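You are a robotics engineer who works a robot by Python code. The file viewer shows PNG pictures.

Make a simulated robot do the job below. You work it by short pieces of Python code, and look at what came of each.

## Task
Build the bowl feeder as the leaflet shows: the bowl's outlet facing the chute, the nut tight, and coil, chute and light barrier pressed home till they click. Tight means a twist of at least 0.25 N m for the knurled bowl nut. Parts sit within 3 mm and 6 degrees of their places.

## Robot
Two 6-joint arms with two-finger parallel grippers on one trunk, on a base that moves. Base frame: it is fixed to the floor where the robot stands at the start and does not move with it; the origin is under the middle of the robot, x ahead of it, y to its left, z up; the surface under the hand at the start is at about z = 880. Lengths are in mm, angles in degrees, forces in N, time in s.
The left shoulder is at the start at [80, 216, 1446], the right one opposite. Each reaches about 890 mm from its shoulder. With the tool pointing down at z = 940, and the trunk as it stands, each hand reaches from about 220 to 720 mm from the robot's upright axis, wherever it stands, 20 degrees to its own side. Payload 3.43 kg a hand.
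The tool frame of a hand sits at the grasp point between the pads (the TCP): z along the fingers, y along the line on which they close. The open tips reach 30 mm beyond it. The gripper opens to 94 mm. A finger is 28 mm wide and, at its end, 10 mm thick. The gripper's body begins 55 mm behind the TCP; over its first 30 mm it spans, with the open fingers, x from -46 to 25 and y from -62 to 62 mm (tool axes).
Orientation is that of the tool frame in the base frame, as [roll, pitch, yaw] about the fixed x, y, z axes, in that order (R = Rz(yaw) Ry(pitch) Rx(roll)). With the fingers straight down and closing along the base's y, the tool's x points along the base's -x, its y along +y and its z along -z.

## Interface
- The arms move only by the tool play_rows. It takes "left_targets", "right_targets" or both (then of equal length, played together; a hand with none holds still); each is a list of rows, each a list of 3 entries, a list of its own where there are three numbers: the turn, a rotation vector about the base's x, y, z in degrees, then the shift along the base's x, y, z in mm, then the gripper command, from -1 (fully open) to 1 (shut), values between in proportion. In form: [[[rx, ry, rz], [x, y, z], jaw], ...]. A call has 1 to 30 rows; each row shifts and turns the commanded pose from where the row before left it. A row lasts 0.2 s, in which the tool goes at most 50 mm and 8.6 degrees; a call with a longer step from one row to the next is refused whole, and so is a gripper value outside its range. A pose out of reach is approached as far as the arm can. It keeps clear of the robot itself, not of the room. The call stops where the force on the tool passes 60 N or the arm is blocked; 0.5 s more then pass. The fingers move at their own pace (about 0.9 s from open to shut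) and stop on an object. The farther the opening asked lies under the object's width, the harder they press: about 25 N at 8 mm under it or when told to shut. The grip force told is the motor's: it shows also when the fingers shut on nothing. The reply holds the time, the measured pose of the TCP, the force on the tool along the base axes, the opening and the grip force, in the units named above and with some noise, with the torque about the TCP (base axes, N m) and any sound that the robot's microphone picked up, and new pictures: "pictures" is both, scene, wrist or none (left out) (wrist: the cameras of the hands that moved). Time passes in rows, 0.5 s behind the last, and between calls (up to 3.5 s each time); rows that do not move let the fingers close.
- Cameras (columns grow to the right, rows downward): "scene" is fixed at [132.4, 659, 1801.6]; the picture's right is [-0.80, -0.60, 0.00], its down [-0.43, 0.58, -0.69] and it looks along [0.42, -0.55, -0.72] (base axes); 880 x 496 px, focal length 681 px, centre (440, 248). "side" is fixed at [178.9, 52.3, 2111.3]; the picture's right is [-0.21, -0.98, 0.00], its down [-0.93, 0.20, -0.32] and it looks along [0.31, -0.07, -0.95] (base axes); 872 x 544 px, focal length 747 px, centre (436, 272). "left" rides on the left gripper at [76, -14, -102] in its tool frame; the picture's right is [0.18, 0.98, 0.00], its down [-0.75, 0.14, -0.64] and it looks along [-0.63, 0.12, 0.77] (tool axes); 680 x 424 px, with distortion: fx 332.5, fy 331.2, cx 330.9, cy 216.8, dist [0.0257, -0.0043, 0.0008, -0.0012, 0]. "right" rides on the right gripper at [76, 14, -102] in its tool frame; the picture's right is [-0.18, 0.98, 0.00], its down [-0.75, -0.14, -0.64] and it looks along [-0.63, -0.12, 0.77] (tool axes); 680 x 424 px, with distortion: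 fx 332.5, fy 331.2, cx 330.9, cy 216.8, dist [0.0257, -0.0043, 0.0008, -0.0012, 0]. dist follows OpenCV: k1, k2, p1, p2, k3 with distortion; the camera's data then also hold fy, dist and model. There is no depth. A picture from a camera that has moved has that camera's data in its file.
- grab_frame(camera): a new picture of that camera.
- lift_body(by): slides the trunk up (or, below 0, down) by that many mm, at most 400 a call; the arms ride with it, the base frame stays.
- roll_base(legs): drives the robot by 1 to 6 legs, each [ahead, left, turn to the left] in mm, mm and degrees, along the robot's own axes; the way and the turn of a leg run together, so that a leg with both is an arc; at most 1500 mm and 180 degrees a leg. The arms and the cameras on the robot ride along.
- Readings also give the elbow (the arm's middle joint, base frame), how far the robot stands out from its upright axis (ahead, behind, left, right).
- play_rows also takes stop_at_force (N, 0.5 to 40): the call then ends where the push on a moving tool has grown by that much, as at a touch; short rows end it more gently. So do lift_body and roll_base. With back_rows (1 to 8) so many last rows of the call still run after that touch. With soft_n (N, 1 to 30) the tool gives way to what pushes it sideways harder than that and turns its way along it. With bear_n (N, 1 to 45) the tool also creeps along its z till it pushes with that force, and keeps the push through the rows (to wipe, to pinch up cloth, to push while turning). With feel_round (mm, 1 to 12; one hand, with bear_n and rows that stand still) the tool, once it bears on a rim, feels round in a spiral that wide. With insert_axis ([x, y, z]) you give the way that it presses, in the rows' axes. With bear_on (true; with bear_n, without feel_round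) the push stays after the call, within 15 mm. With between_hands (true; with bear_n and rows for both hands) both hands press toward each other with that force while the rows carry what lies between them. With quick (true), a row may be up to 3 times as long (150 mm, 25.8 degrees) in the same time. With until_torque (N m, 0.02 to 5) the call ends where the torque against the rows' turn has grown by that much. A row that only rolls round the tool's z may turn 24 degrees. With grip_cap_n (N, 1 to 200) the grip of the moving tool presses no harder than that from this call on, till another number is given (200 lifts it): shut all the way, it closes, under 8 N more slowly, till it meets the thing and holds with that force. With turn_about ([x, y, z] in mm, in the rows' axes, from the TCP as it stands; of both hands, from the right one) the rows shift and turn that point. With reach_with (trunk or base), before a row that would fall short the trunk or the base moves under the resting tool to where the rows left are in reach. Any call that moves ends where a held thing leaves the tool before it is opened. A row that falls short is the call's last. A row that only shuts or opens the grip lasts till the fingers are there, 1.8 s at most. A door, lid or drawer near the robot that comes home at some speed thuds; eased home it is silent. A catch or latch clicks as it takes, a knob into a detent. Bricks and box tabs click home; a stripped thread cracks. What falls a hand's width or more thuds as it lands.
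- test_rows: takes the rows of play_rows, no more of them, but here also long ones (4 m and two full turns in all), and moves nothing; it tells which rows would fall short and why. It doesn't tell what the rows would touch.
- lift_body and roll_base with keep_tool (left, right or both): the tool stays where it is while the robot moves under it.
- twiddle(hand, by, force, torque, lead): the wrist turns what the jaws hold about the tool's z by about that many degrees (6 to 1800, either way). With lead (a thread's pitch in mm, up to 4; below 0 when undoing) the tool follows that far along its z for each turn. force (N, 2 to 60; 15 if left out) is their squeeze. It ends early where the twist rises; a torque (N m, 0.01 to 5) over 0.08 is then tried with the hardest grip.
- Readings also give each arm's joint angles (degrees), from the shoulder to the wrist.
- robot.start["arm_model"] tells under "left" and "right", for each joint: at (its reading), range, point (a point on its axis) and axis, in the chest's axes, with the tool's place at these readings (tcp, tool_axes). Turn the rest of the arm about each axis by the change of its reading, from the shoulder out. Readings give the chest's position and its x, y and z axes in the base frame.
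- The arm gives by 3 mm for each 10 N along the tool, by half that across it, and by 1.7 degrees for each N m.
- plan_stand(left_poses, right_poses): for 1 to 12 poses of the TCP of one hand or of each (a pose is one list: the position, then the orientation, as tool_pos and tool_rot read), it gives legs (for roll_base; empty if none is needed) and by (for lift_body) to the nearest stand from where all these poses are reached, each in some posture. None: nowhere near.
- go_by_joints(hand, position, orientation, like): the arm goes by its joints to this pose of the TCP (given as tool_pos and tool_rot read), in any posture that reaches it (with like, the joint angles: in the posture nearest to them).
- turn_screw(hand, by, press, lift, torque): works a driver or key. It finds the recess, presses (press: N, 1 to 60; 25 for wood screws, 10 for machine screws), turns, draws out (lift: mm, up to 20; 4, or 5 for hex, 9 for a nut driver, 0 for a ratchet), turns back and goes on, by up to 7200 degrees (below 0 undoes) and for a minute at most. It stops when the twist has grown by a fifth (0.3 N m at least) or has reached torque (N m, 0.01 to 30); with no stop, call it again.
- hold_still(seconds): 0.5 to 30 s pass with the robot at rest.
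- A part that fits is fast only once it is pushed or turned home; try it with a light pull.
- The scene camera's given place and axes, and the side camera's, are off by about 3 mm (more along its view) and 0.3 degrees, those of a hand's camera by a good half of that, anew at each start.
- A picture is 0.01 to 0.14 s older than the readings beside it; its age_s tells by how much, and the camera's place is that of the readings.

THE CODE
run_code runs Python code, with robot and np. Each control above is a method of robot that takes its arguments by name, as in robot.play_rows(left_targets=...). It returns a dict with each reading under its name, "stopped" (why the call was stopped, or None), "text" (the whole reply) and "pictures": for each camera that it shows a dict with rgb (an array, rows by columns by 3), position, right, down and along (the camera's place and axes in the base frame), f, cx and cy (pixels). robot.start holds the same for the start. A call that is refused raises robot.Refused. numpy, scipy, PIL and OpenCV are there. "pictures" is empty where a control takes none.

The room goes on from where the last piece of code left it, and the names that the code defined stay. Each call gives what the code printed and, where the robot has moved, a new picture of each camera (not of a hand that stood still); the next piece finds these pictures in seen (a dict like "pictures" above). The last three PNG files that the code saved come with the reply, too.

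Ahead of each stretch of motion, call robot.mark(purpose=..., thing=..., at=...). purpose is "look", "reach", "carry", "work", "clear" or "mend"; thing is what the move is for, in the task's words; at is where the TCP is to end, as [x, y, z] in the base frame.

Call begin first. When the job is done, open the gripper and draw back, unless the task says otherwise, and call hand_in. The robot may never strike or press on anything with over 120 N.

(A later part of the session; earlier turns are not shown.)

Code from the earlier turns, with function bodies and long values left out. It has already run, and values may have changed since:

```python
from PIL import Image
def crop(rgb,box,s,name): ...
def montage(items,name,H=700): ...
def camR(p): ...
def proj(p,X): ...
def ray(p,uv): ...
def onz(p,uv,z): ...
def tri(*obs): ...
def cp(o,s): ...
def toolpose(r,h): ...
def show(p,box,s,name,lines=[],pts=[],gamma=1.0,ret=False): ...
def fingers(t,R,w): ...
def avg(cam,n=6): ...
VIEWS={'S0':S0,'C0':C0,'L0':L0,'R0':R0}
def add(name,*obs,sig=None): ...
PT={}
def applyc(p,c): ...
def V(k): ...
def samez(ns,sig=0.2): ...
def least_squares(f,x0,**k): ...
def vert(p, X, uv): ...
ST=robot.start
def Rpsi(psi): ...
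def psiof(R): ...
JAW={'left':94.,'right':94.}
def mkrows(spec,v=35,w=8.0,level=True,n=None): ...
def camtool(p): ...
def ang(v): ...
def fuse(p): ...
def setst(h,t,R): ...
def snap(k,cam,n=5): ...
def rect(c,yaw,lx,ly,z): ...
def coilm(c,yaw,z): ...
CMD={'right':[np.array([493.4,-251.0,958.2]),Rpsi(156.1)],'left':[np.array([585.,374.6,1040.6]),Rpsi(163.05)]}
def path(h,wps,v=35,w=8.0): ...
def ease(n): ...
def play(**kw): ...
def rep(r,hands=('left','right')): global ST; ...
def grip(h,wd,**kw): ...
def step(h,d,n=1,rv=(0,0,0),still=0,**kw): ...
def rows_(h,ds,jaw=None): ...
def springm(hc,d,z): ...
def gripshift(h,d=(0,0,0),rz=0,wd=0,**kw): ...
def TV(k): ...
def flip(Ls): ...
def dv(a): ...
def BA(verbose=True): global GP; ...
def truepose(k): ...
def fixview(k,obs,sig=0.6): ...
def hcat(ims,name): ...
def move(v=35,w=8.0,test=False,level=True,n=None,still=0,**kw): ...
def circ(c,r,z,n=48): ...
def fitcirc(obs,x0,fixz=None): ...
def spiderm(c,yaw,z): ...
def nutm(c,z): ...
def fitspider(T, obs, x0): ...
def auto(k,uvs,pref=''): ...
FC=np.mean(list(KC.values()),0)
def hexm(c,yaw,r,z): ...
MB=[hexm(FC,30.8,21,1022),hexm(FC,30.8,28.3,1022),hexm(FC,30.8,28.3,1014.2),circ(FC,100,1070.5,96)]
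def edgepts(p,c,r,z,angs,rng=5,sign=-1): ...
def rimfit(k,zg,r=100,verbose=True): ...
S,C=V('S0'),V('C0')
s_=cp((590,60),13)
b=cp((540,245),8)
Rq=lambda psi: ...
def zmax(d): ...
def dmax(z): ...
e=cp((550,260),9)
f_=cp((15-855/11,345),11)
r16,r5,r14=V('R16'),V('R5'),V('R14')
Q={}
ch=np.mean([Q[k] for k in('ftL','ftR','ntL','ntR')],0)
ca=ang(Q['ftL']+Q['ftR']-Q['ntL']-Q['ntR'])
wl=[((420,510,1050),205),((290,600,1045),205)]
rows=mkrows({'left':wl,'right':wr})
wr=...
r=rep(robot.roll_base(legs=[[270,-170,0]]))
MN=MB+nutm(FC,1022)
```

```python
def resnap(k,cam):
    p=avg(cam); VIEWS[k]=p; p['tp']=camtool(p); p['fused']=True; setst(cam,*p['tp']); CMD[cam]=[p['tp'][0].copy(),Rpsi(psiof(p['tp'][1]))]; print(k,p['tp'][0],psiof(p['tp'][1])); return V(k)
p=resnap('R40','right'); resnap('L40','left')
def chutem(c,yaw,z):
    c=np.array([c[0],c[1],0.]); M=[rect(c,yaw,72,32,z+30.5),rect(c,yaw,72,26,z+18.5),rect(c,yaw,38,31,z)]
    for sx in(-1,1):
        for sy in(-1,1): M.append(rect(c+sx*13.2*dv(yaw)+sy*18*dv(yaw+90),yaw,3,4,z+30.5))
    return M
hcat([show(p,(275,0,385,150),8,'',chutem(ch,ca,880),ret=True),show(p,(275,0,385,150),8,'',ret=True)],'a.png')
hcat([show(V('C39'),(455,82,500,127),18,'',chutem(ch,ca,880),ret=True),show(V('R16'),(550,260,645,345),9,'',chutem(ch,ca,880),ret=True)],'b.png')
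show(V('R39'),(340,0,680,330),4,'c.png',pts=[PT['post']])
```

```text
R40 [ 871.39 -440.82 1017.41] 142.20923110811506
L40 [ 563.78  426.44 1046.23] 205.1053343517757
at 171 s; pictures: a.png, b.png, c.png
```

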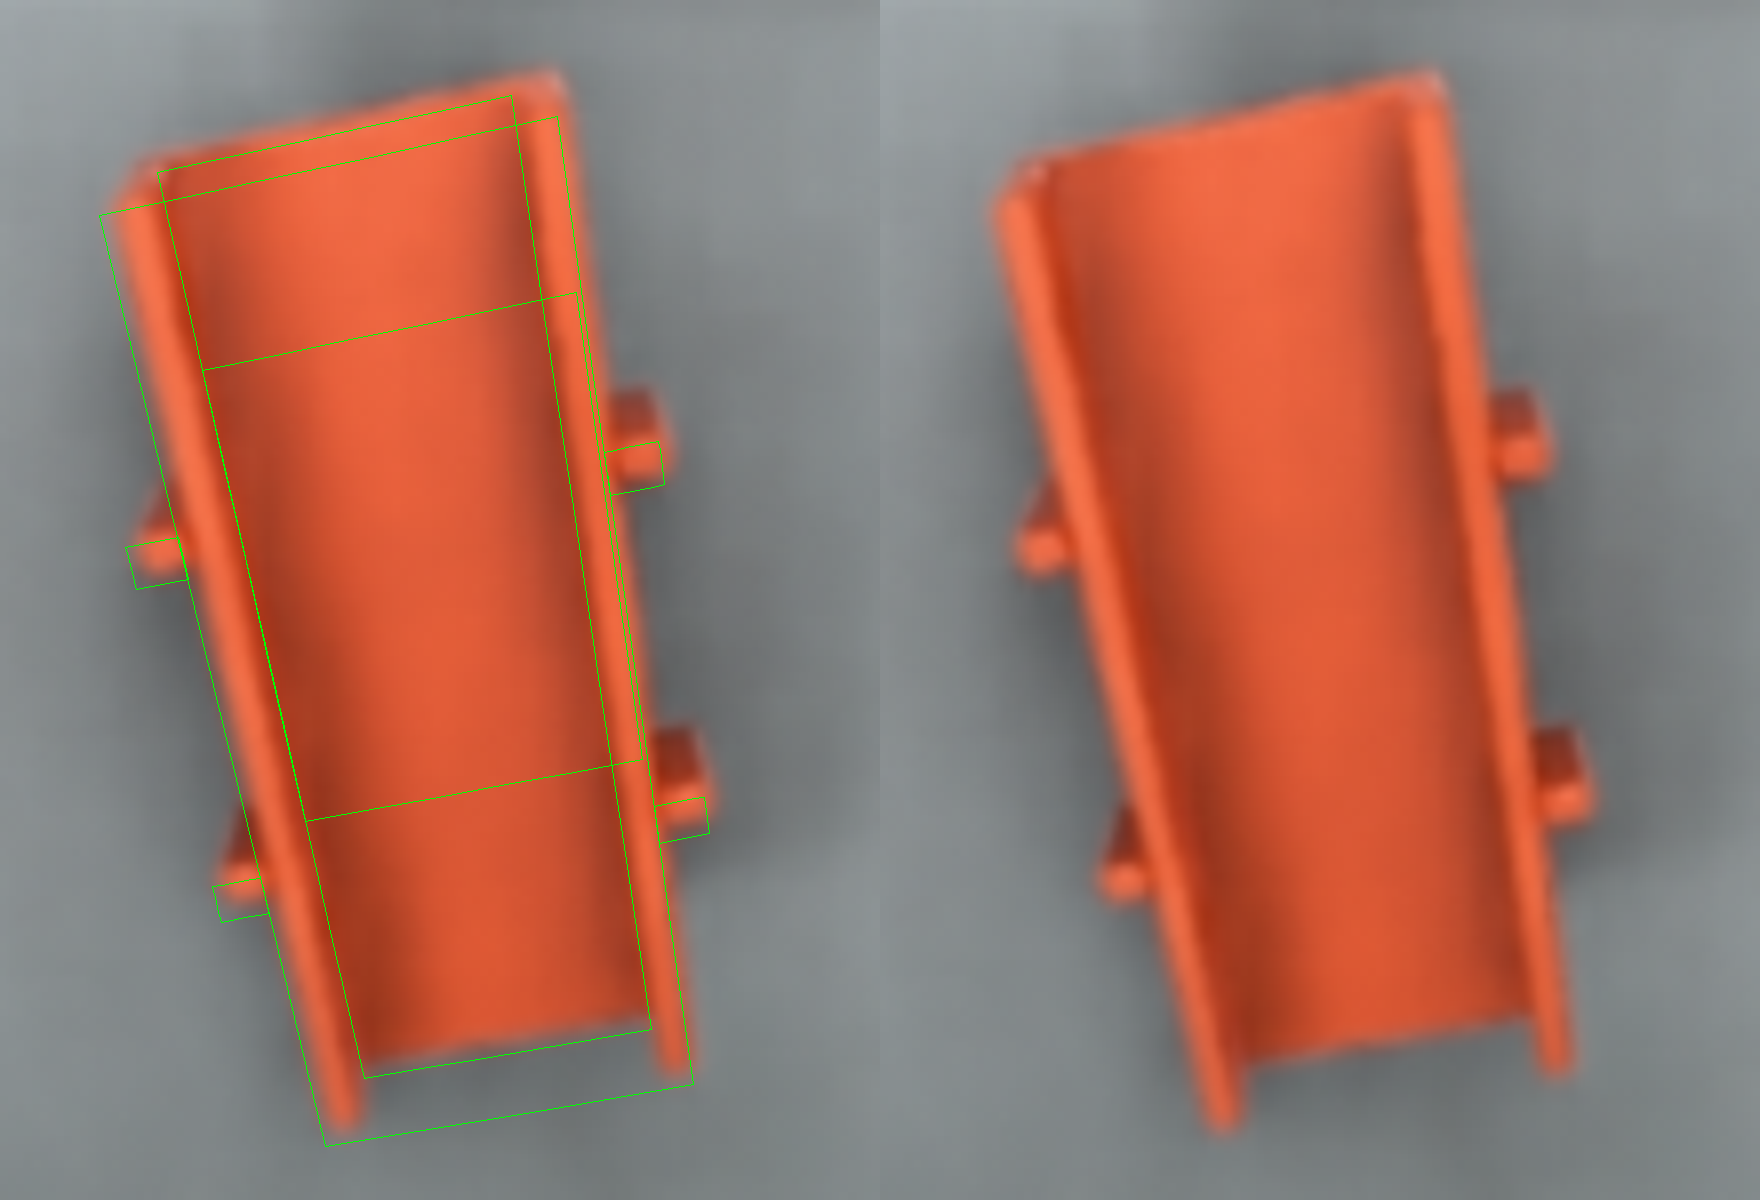

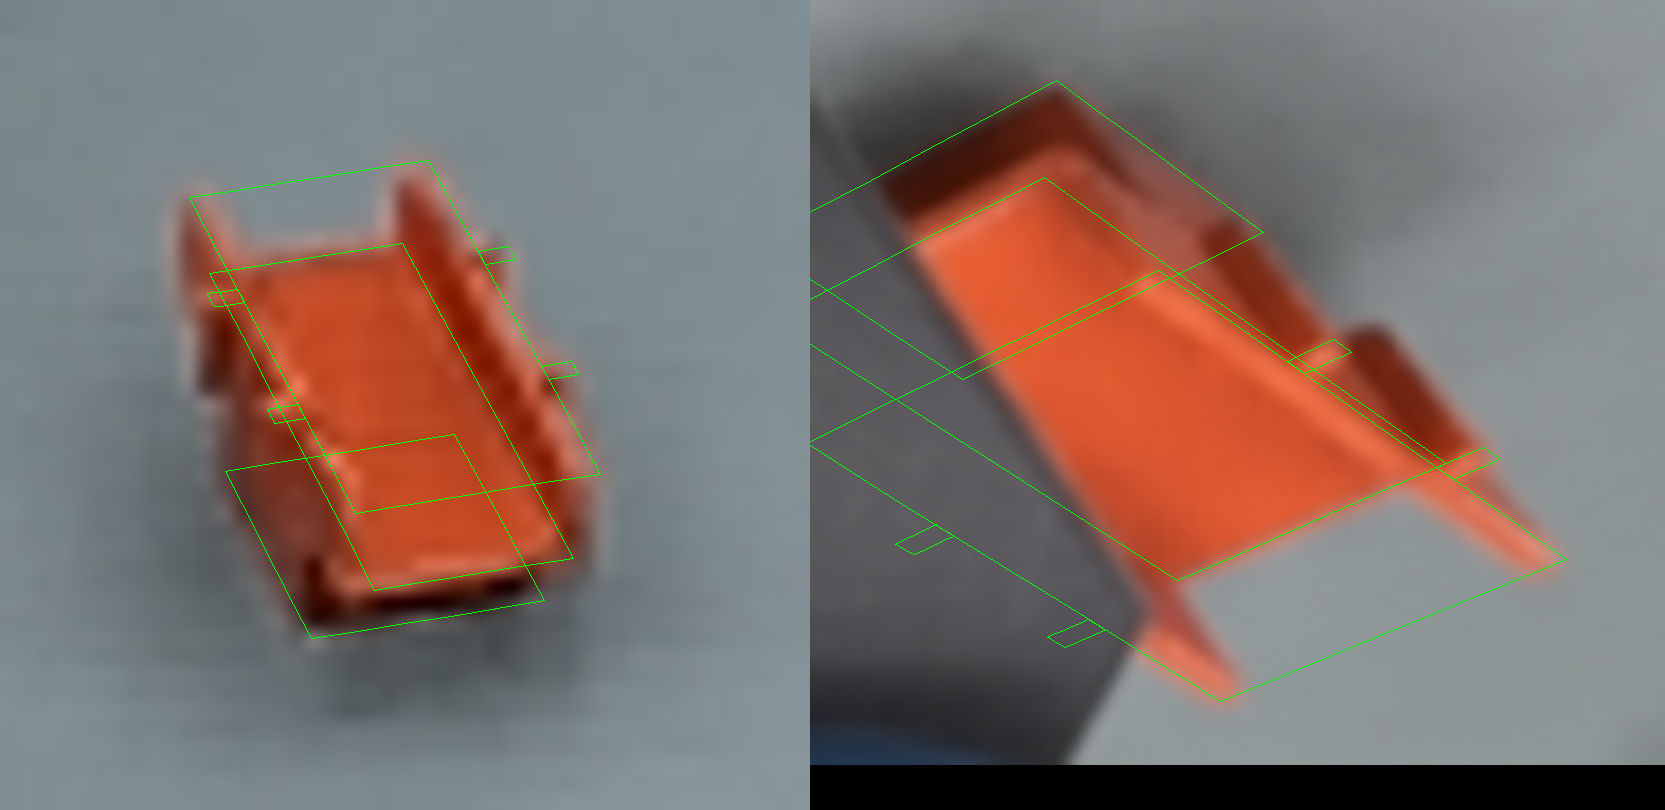

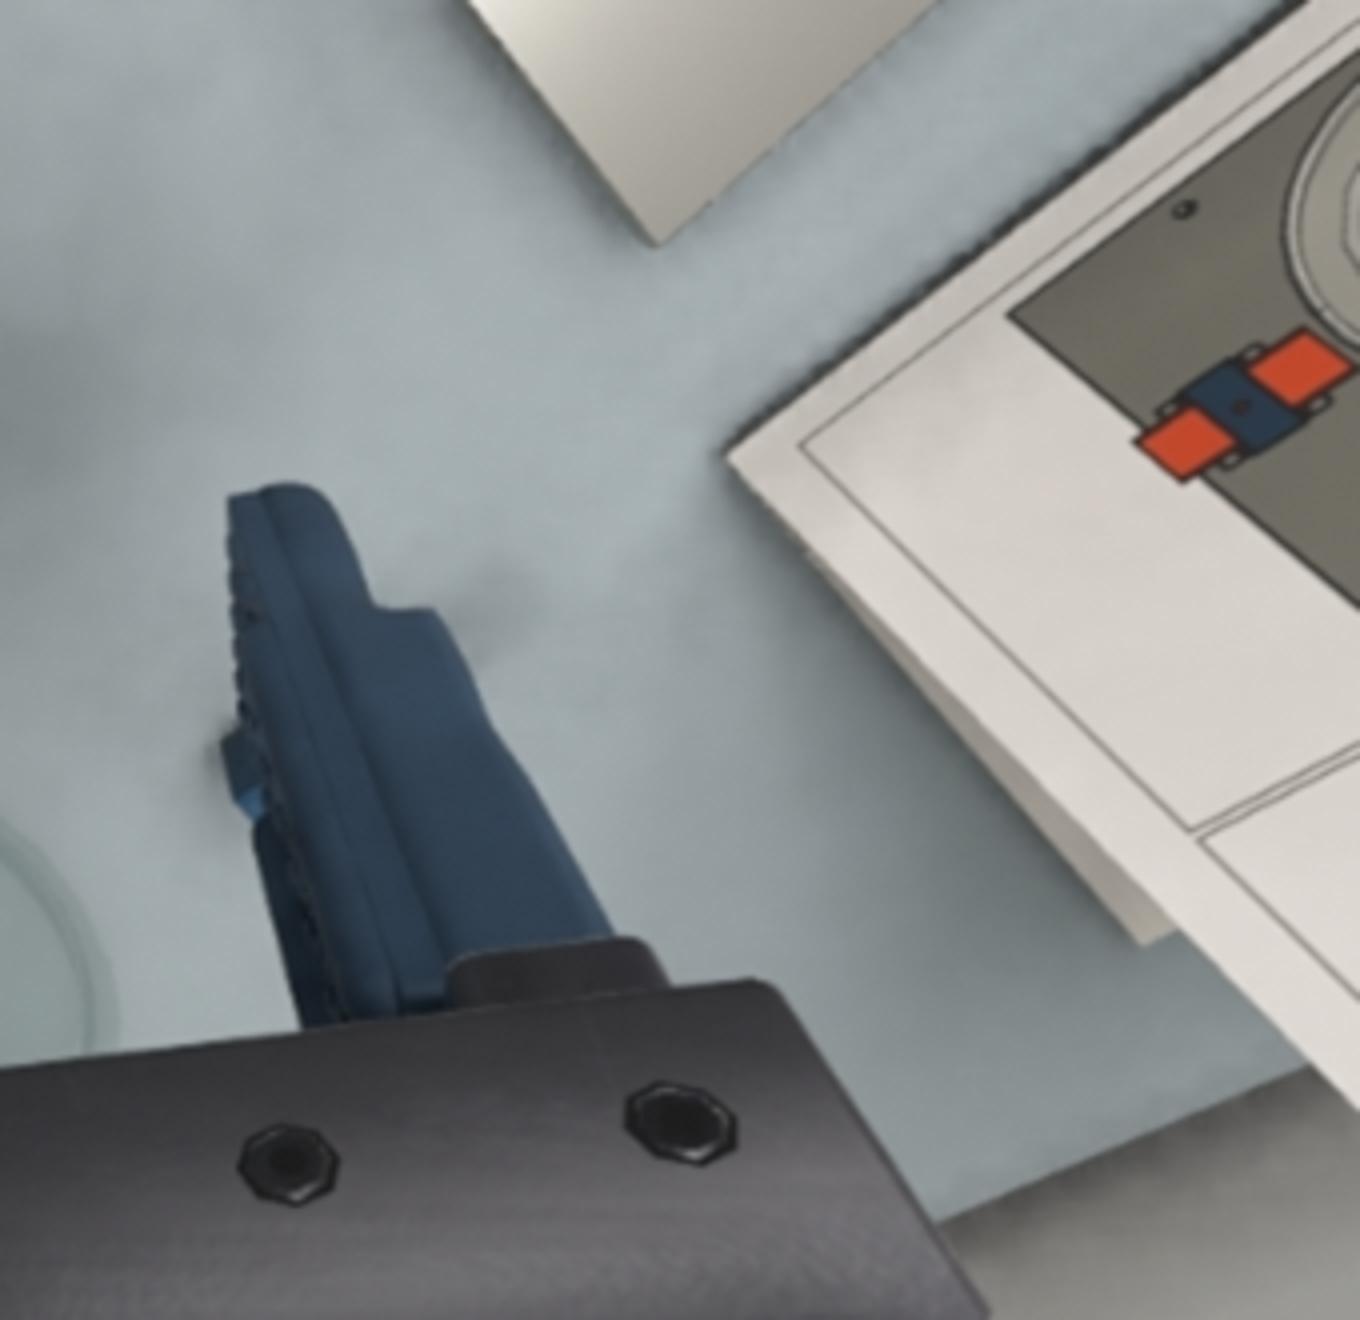

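```python
CMD['right']=[np.array([867.,-439.5,1019.5]),Rpsi(142.25)]
move(right=[((ch[0]-0.5,ch[1]+0.8,950),142.4,60)],v=25)
p=snap('R41','right')
show(p,(240,0,420,230),6,'a.png',chutem(ch,ca,880))
```

```text
t 172.3 stopped None {} chest [262.1, -173.2, 1503.9]
  right [ 866.8 -435.5  950.6] psi 142.2 tilt [-0.18 -0.24] dev [ 2.73 -1.01  0.6 ] F [0.0, -0.7, 0.1] T [0.0, 0.0, -0.02] w 59.1 g 0.1
R41 pose [ 866.73 -434.8   950.4 ] 142.22 [-0.22 -0.23]
at 172 s; pictures: scene, right, side, a.png
```

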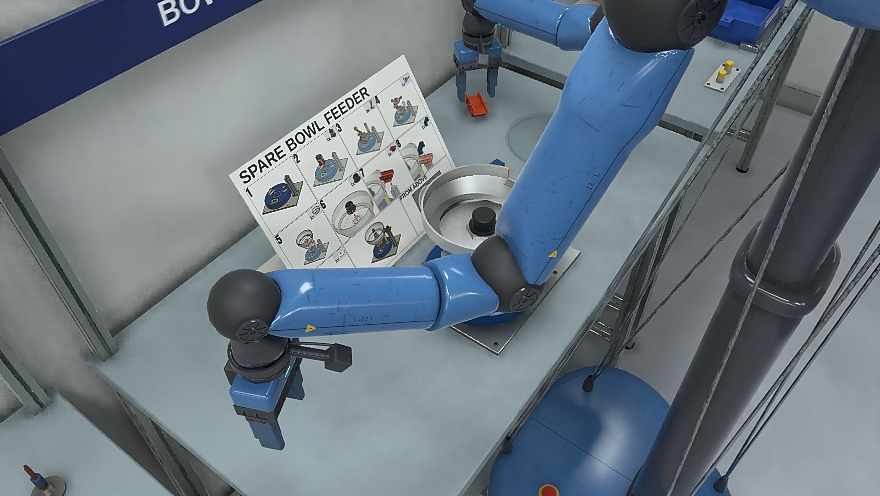

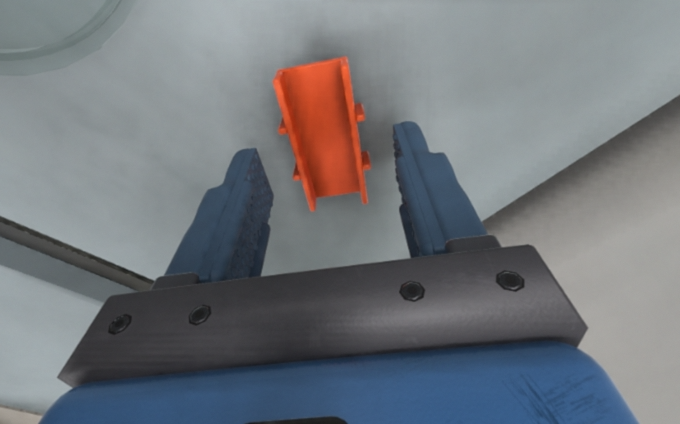

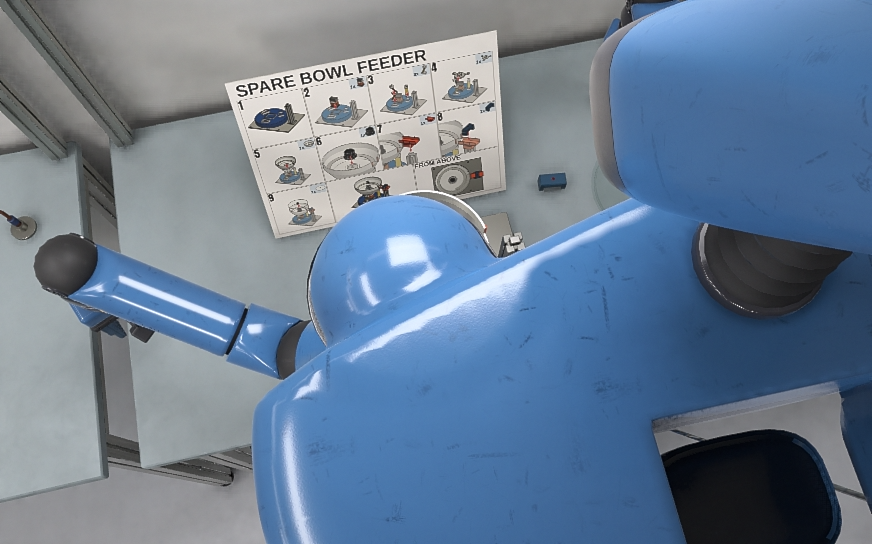

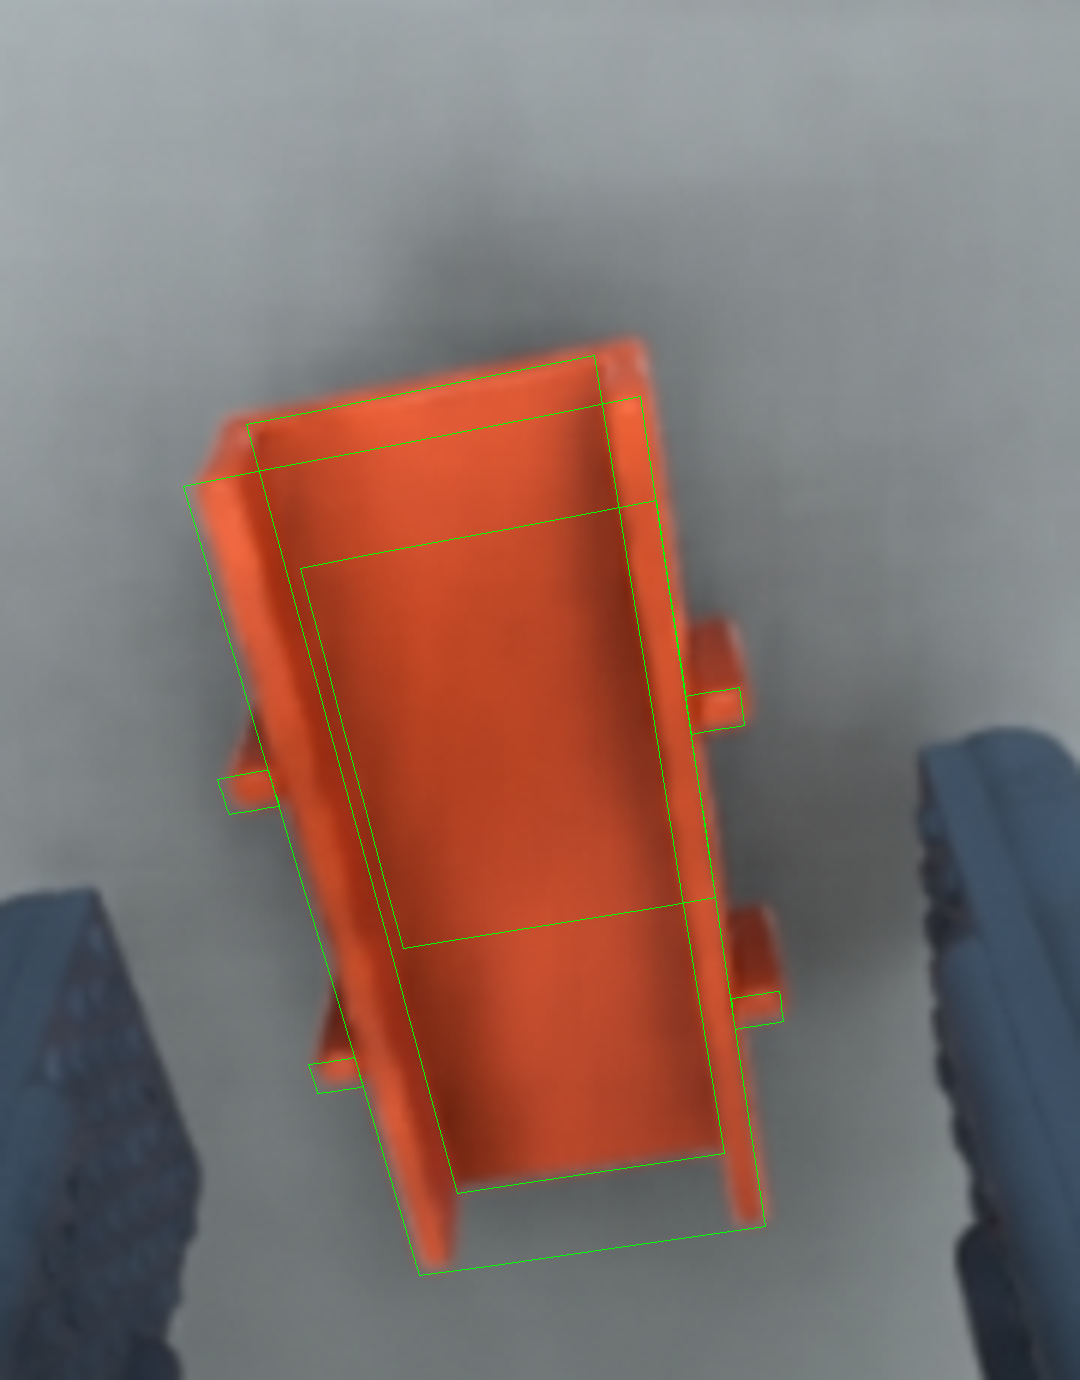

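```python
CMD['right']=[np.array([866.3,-434.8,950.2]),Rpsi(142.25)]
move(right=[((864.8,-434.5,925),142.4,56)],n=5,still=1)
p=snap('R42','right')
show(TV('R42'),(220,30,440,270),6,'a.png',flip(chutem((0,0),0,-45)))
```

```text
t 173.7 stopped None {} chest [262.2, -173.3, 1503.9]
  right [ 866.5 -437.   924.3] psi 142.3 tilt [-0.38 -0.33] dev [ 1.7 -2.5 -0.7] F [0.6, -0.6, 0.4] T [0.03, 0.03, -0.01] w 56.5 g 0.1
R42 pose [ 866.12 -436.72  924.58] 142.25 [-0.37 -0.31]
at 174 s; pictures: scene, right, side, a.png
```

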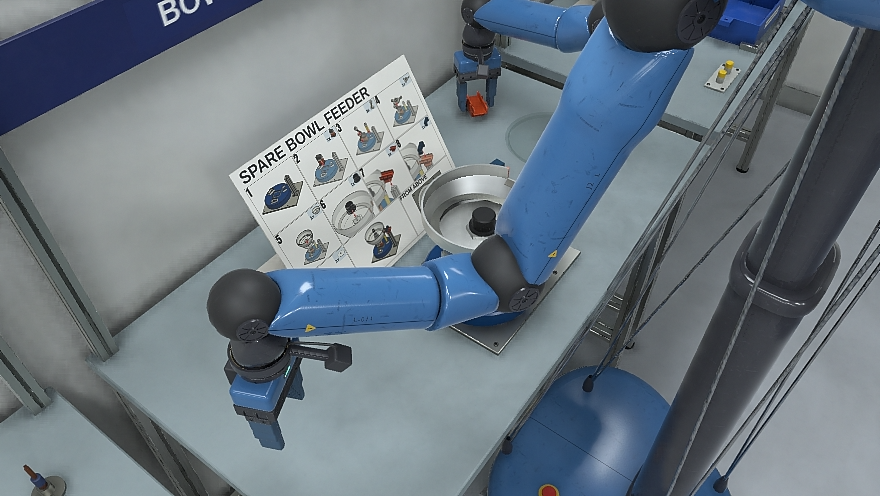

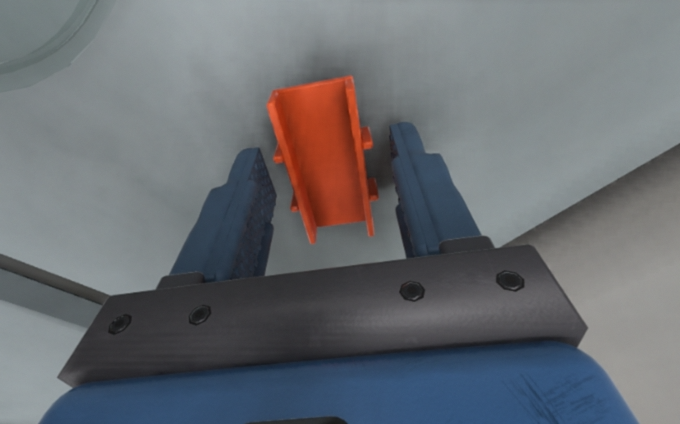

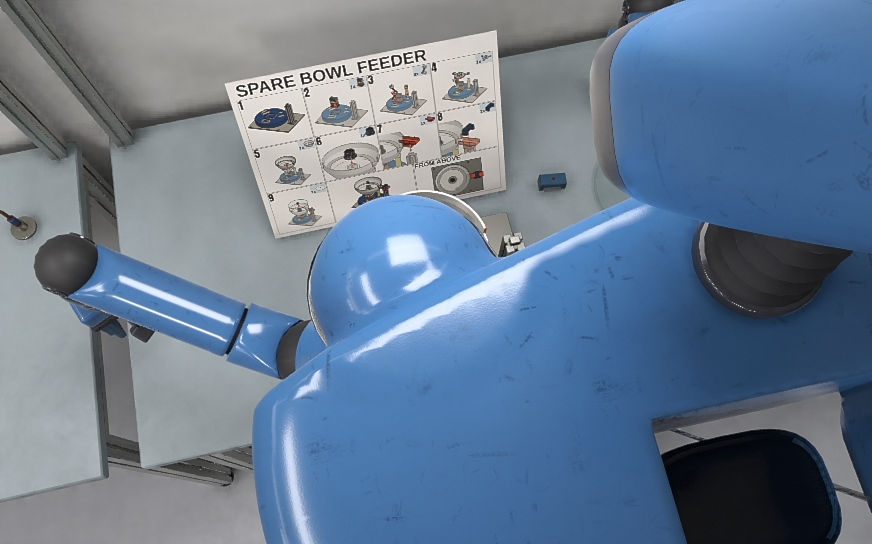

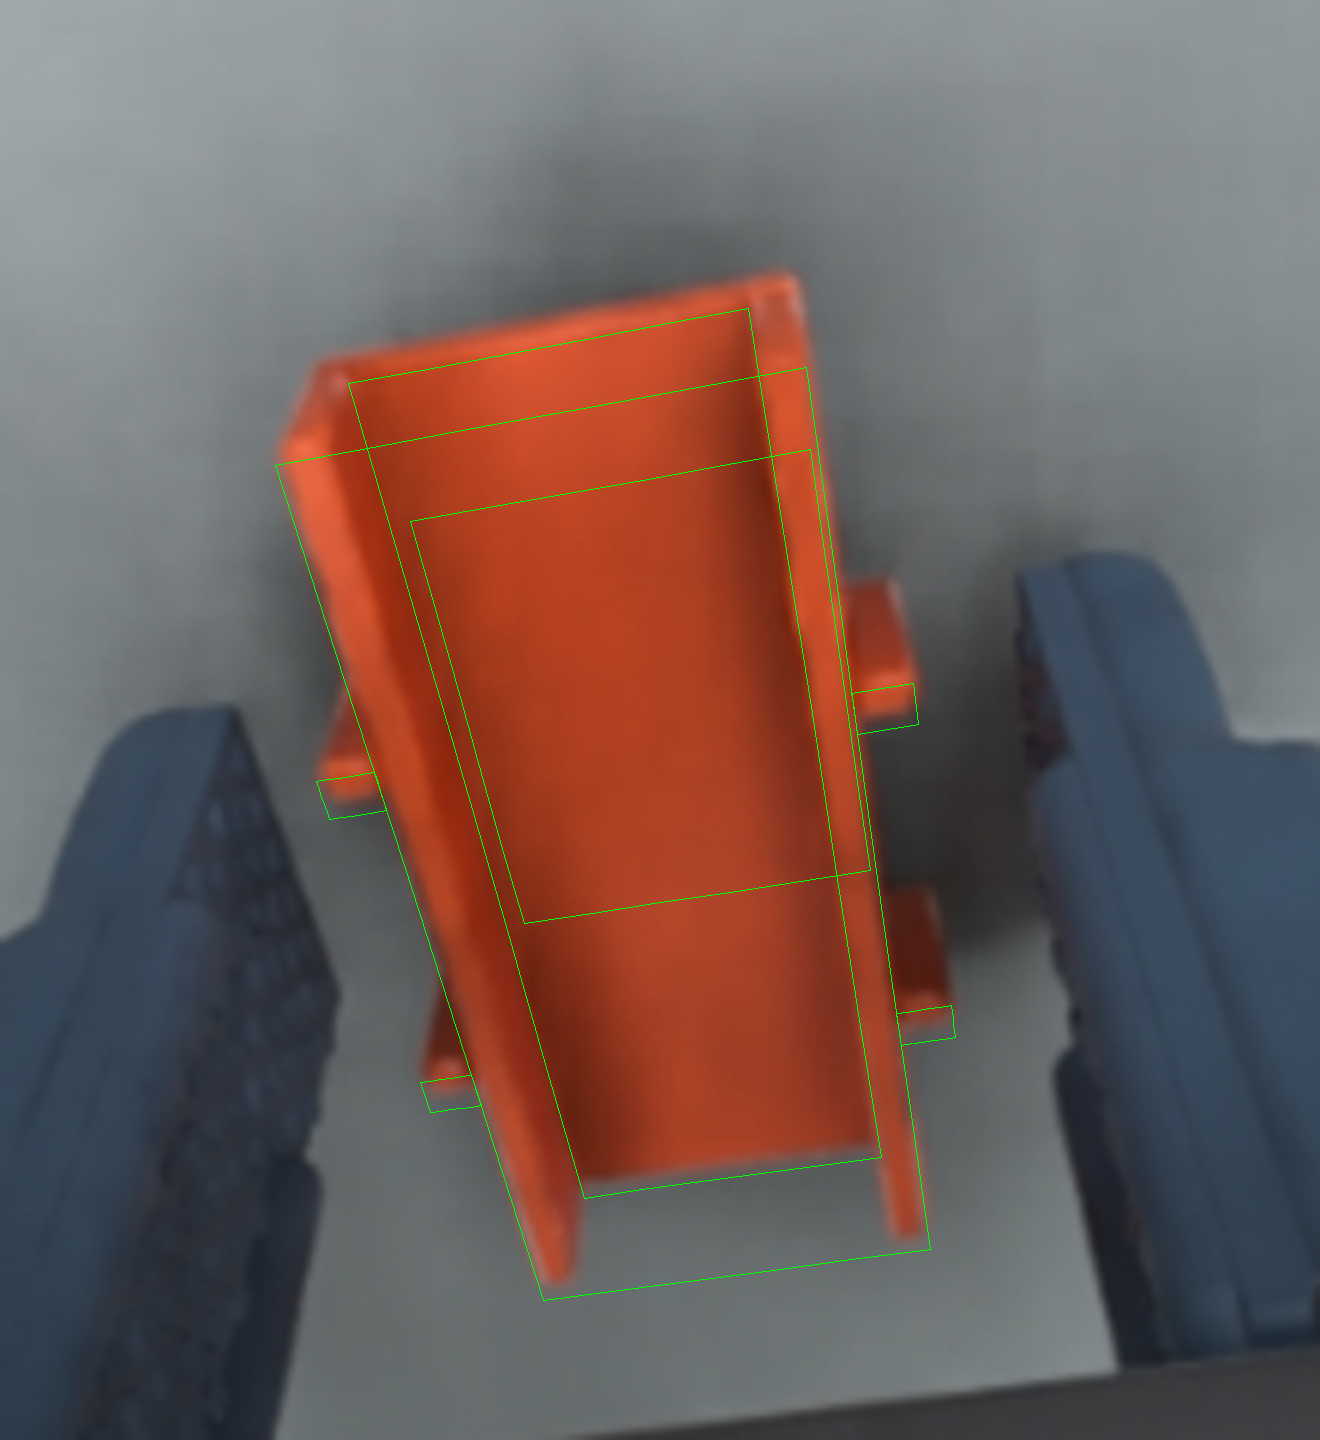

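```python
gripshift('right',1.4*dv(142.4))
p=snap('R43','right')
show(TV('R43'),(220,30,440,270),6,'a.png',flip(chutem((0,0),0,-45)))
```

```text
t 175.6 stopped None {'left_mean force': [0.05, -0.21, 0.01], 'right_mean force': [-0.11, 0.02, 0.68]} chest [262.0, -173.1, 1503.9]
  right [ 866.1 -436.7  923.9] psi 142.6 tilt [-0.24 -0.32] dev [ 2.41 -3.06 -1.1 ] F [-0.6, 0.1, 0.1] T [-0.01, -0.02, -0.01] w 39.1 g 25.1
R43 pose [ 866.23 -436.6   924.41] 142.61 [-0.3  -0.28]
at 176 s; pictures: scene, right, side, a.png
```

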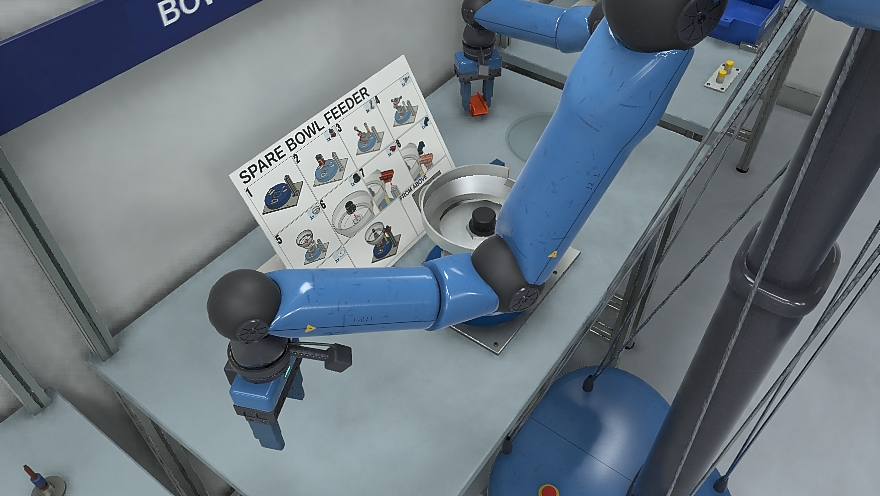

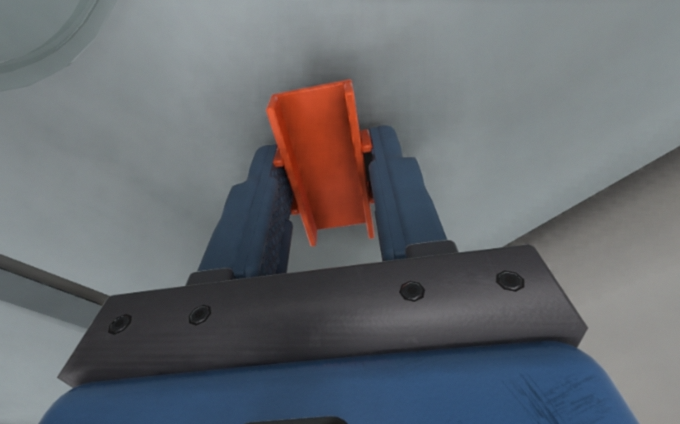

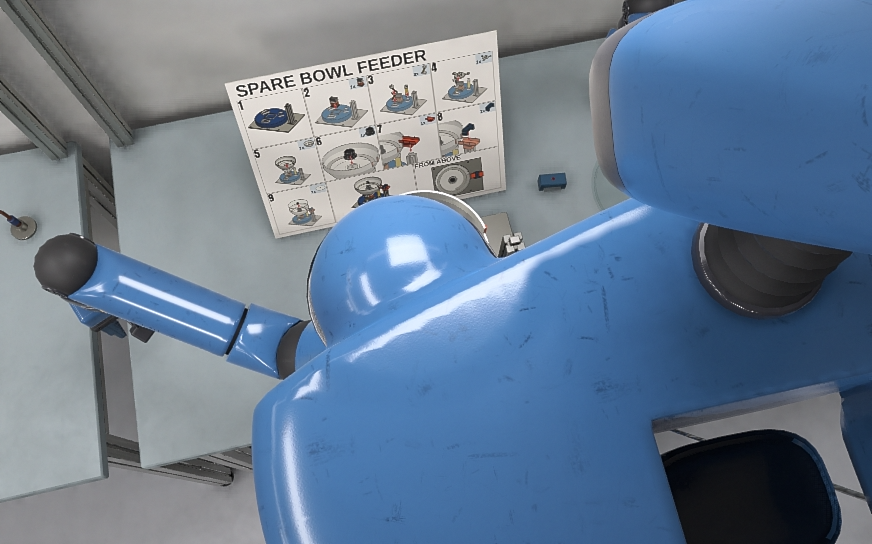

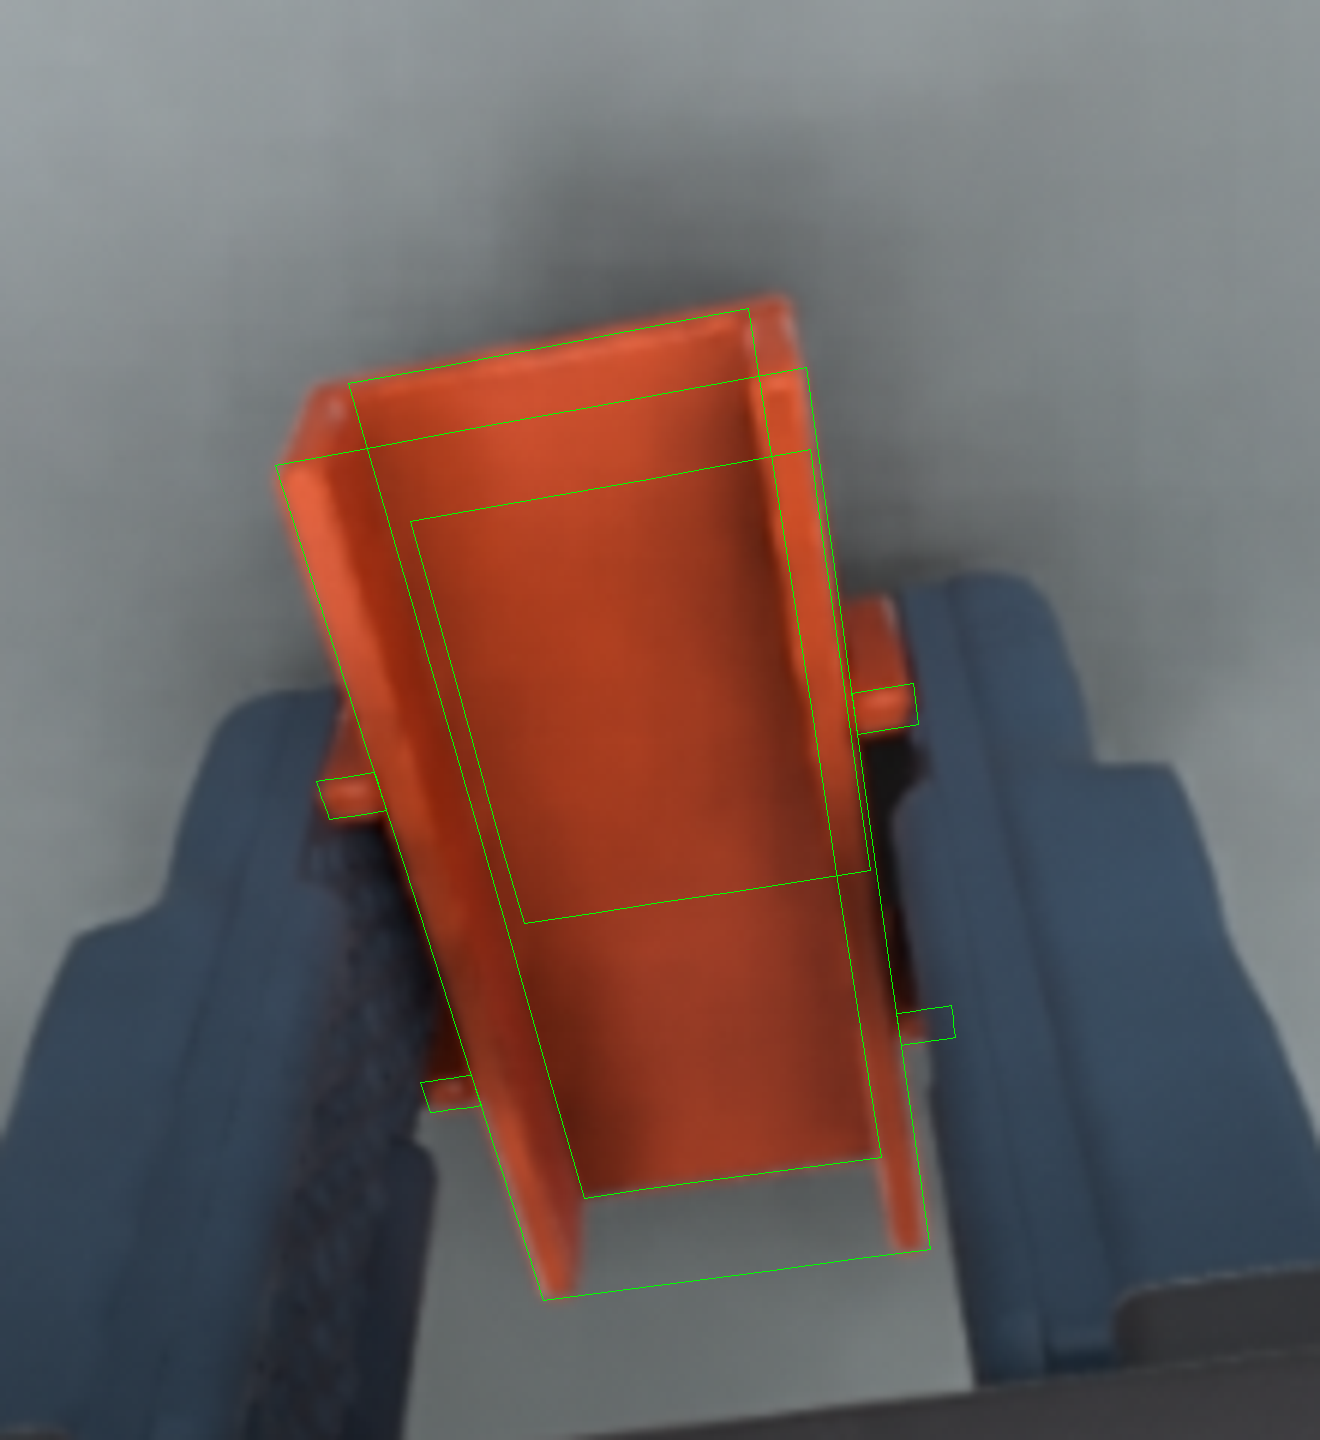

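```python
import inspect
for c in ('scene','side','right'):
    p=robot.grab_frame(camera=c)['pictures'][c]
    Image.fromarray(p['rgb']).resize((int(p['rgb'].shape[1]*1.6),int(p['rgb'].shape[0]*1.6)),Image.BICUBIC).save(f'now_{c}.png')
print(ST['text'])
```

```text
time: 175.6
left_tool_pos: [563.4, 429.2, 1045.9]
left_tool_rot: [-179.7, -0.1, -154.8]
left_contact_force: [-0.1, 0.2, -0.2]
left_mean force: [0.05, -0.21, 0.01]
left_torque: [0.01, -0.01, -0.02]
left_width: 61.5
left_grasp_force: 0.1
left_joint angles: [60.0, 16.6, 0.0, 95.5, 0.2, -112.3, -34.8]
left_elbow: [406.9, 161.9, 1164.7]
right_tool_pos: [866.1, -436.7, 923.9]
right_tool_rot: [-179.6, 0.0, 142.6]
right_contact_force: [-0.6, 0.1, 0.1]
right_mean force: [-0.11, 0.02, 0.68]
right_torque: [-0.01, -0.02, -0.01]
right_width: 39.1
right_grasp_force: 25.1
right_joint angles: [5.1, 31.3, 0.0, 50.2, -0.3, -81.7, 32.3]
right_elbow: [559.5, -409.8, 1211.9]
right joints allow a turn about the tool's z of: [140.0, -200.0]
trunk travel left (down, up): [-835.0, 5.0]
robot x, y, heading: [255.7, -172.2, -0.2]
stands out: [655.0, 388.0, 656.0, 364.0]
chest position: [262.0, -173.1, 1503.9]
chest axes: [[1.0, 0.0001, 0.0], [-0.0001, 1.0, -0.0002], [0.0, 0.0002, 1.0]]
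at 176 s; pictures: now_scene.png, now_side.png, now_right.png
```

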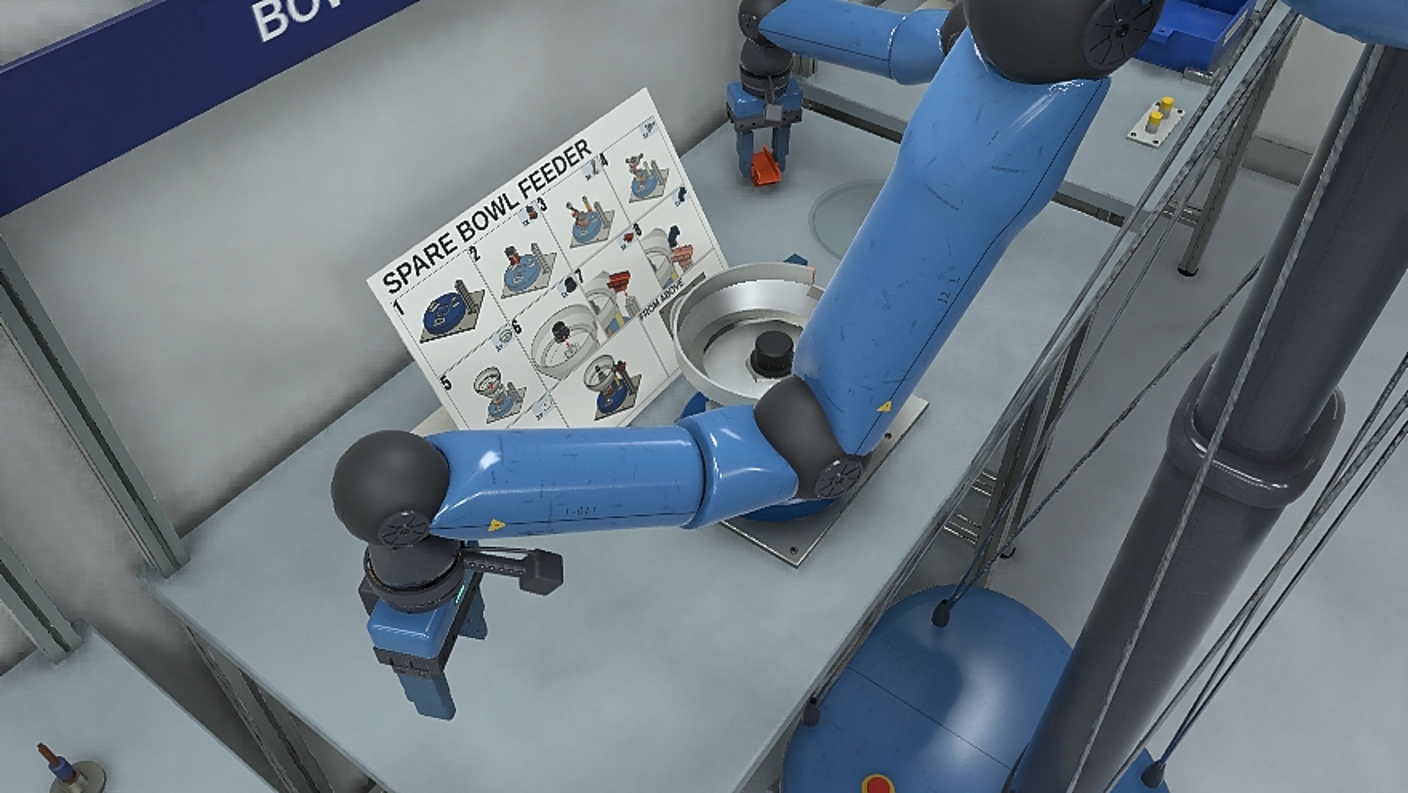

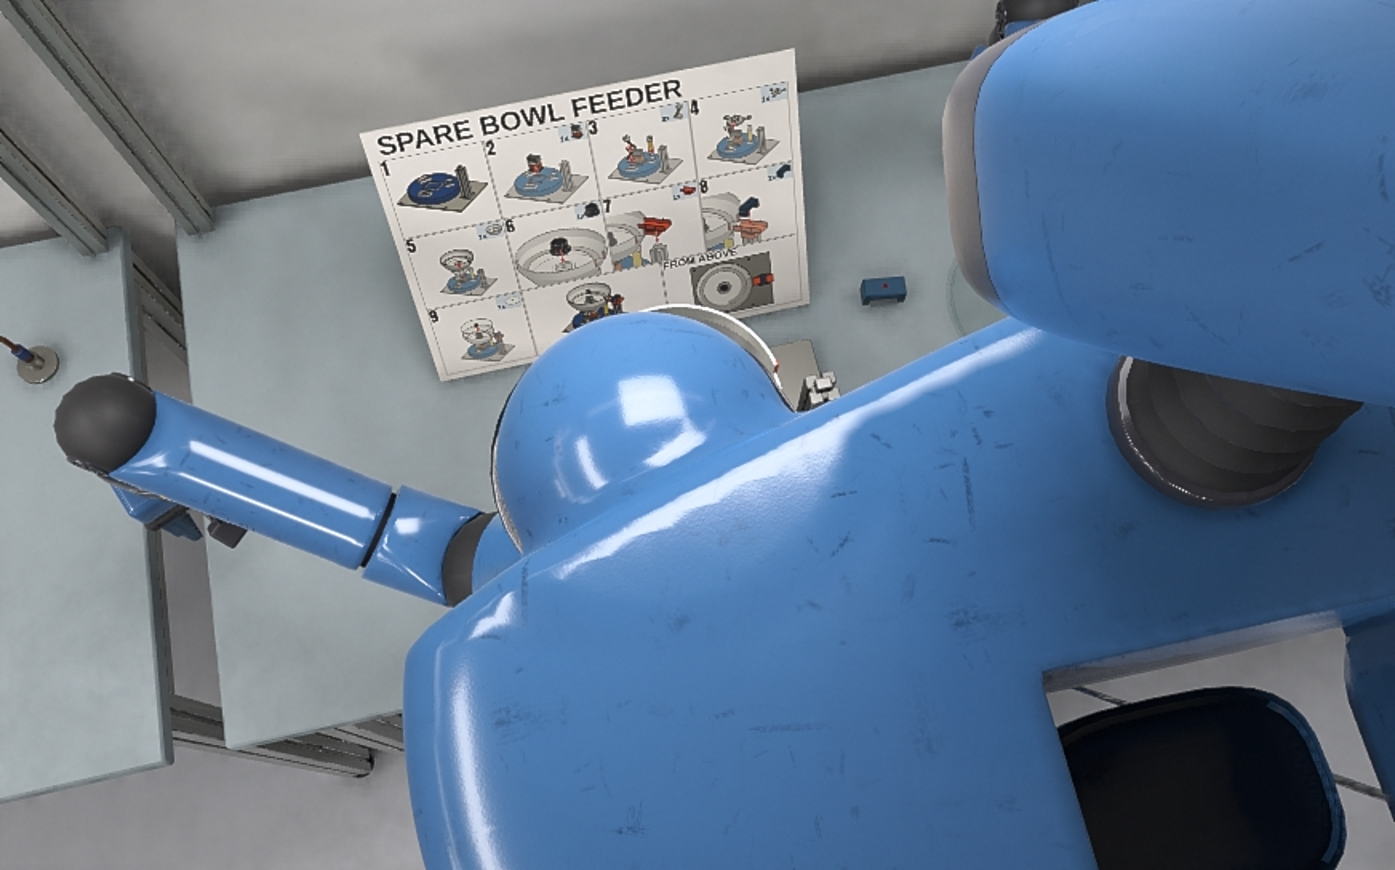

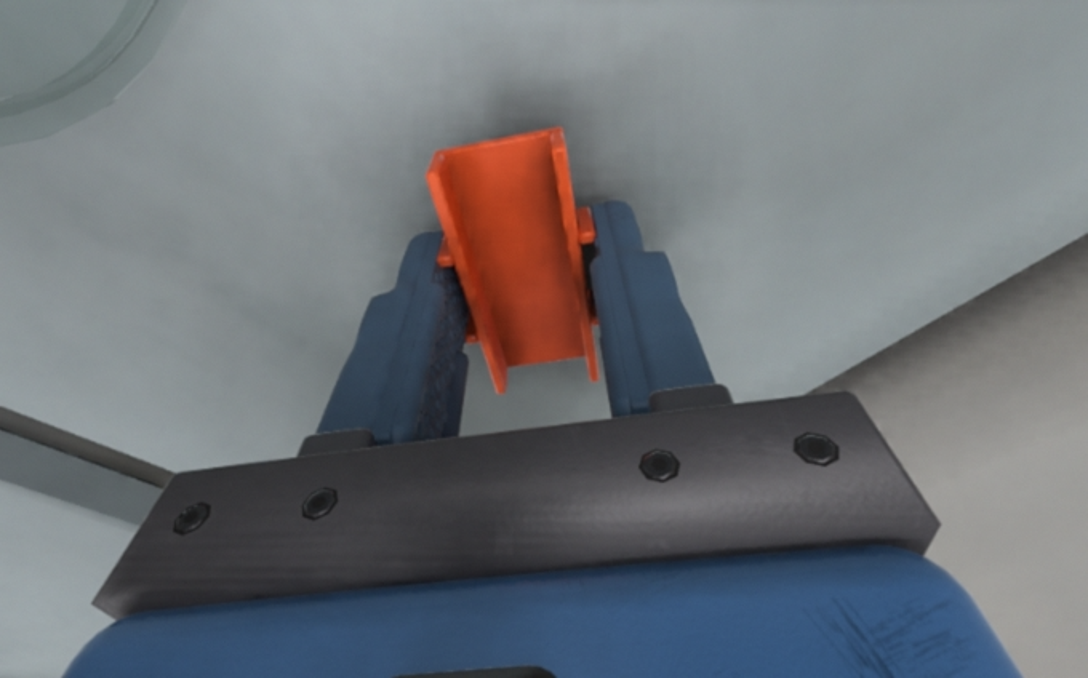

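```python
CMD['right'][0]=np.array([866.2,-436.6,925.0])
wp=[((864,-434,975),146),((810,-320,1068),225)]
move(right=wp,test=True)
robot.mark(purpose='carry',thing='chute',at=[561,-152.5,1075])
r=move(right=wp)
if not r['stopped'] and r['right_width']>36:
    r=robot.roll_base(legs=[[-116,-155,0]])
    print(r['text']); rep(r)
```

```text
18 every row is in reach
t 179.8 stopped None {} chest [262.3, -173.3, 1503.9]
  right [ 808.3 -320.  1067.5] psi 225.0 tilt [ 0.35 -0.21] dev [-1.7  0.  -0.5] F [-0.7, -0.4, -0.7] T [-0.01, 0.01, -0.01] w 39.1 g 25.3
time: 181.8
left_tool_pos: [450.5, 274.2, 1043.8]
left_tool_rot: [-179.6, -0.3, -154.8]
left_contact_force: [-0.2, -0.3, 0.3]
left_torque: [-0.01, -0.01, -0.02]
left_width: 61.5
left_grasp_force: 0.1
left_joint angles: [60.0, 16.6, 0.0, 95.5, 0.2, -112.3, -34.8]
left_elbow: [293.5, 7.3, 1168.4]
right_tool_pos: [693.2, -473.4, 1066.5]
right_tool_rot: [-179.5, 0.0, -135.3]
right_contact_force: [0.7, 0.4, -0.9]
right_torque: [0.01, 0.04, -0.03]
right_width: 39.1
right_grasp_force: 24.9
right_joint angles: [-8.6, 21.3, 0.0, 92.2, -0.3, -113.2, -36.4]
right_elbow: [385.0, -518.4, 1179.3]
trunk travel left (down, up): [-835.0, 5.0]
robot x, y, heading: [142.0, -330.8, -0.2]
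stands out: [602.0, 393.0, 659.0, 380.0]
chest position: [145.7, -324.9, 1502.9]
chest axes: [[1.0, -0.0014, -0.0022], [0.0014, 1.0, -0.0026], [0.0022, 0.0026, 1.0]]
t 181.8 stopped None {} chest [145.7, -324.9, 1502.9]
  left [ 450.5  274.2 1043.8] psi 205.2 tilt [-0.1  -0.49] dev [-113.28 -152.24   -2.43] F [-0.2, -0.3, 0.3] T [-0.01, -0.01, -0.02] w 61.5 g 0.1
  right [ 693.2 -473.4 1066.5] psi 224.7 tilt [ 0.35 -0.36] dev [-116.8 -153.4   -1.5] F [0.7, 0.4, -0.9] T [0.01, 0.04, -0.03] w 39.1 g 24.9
at 182 s; pictures: scene, right, left, side
```

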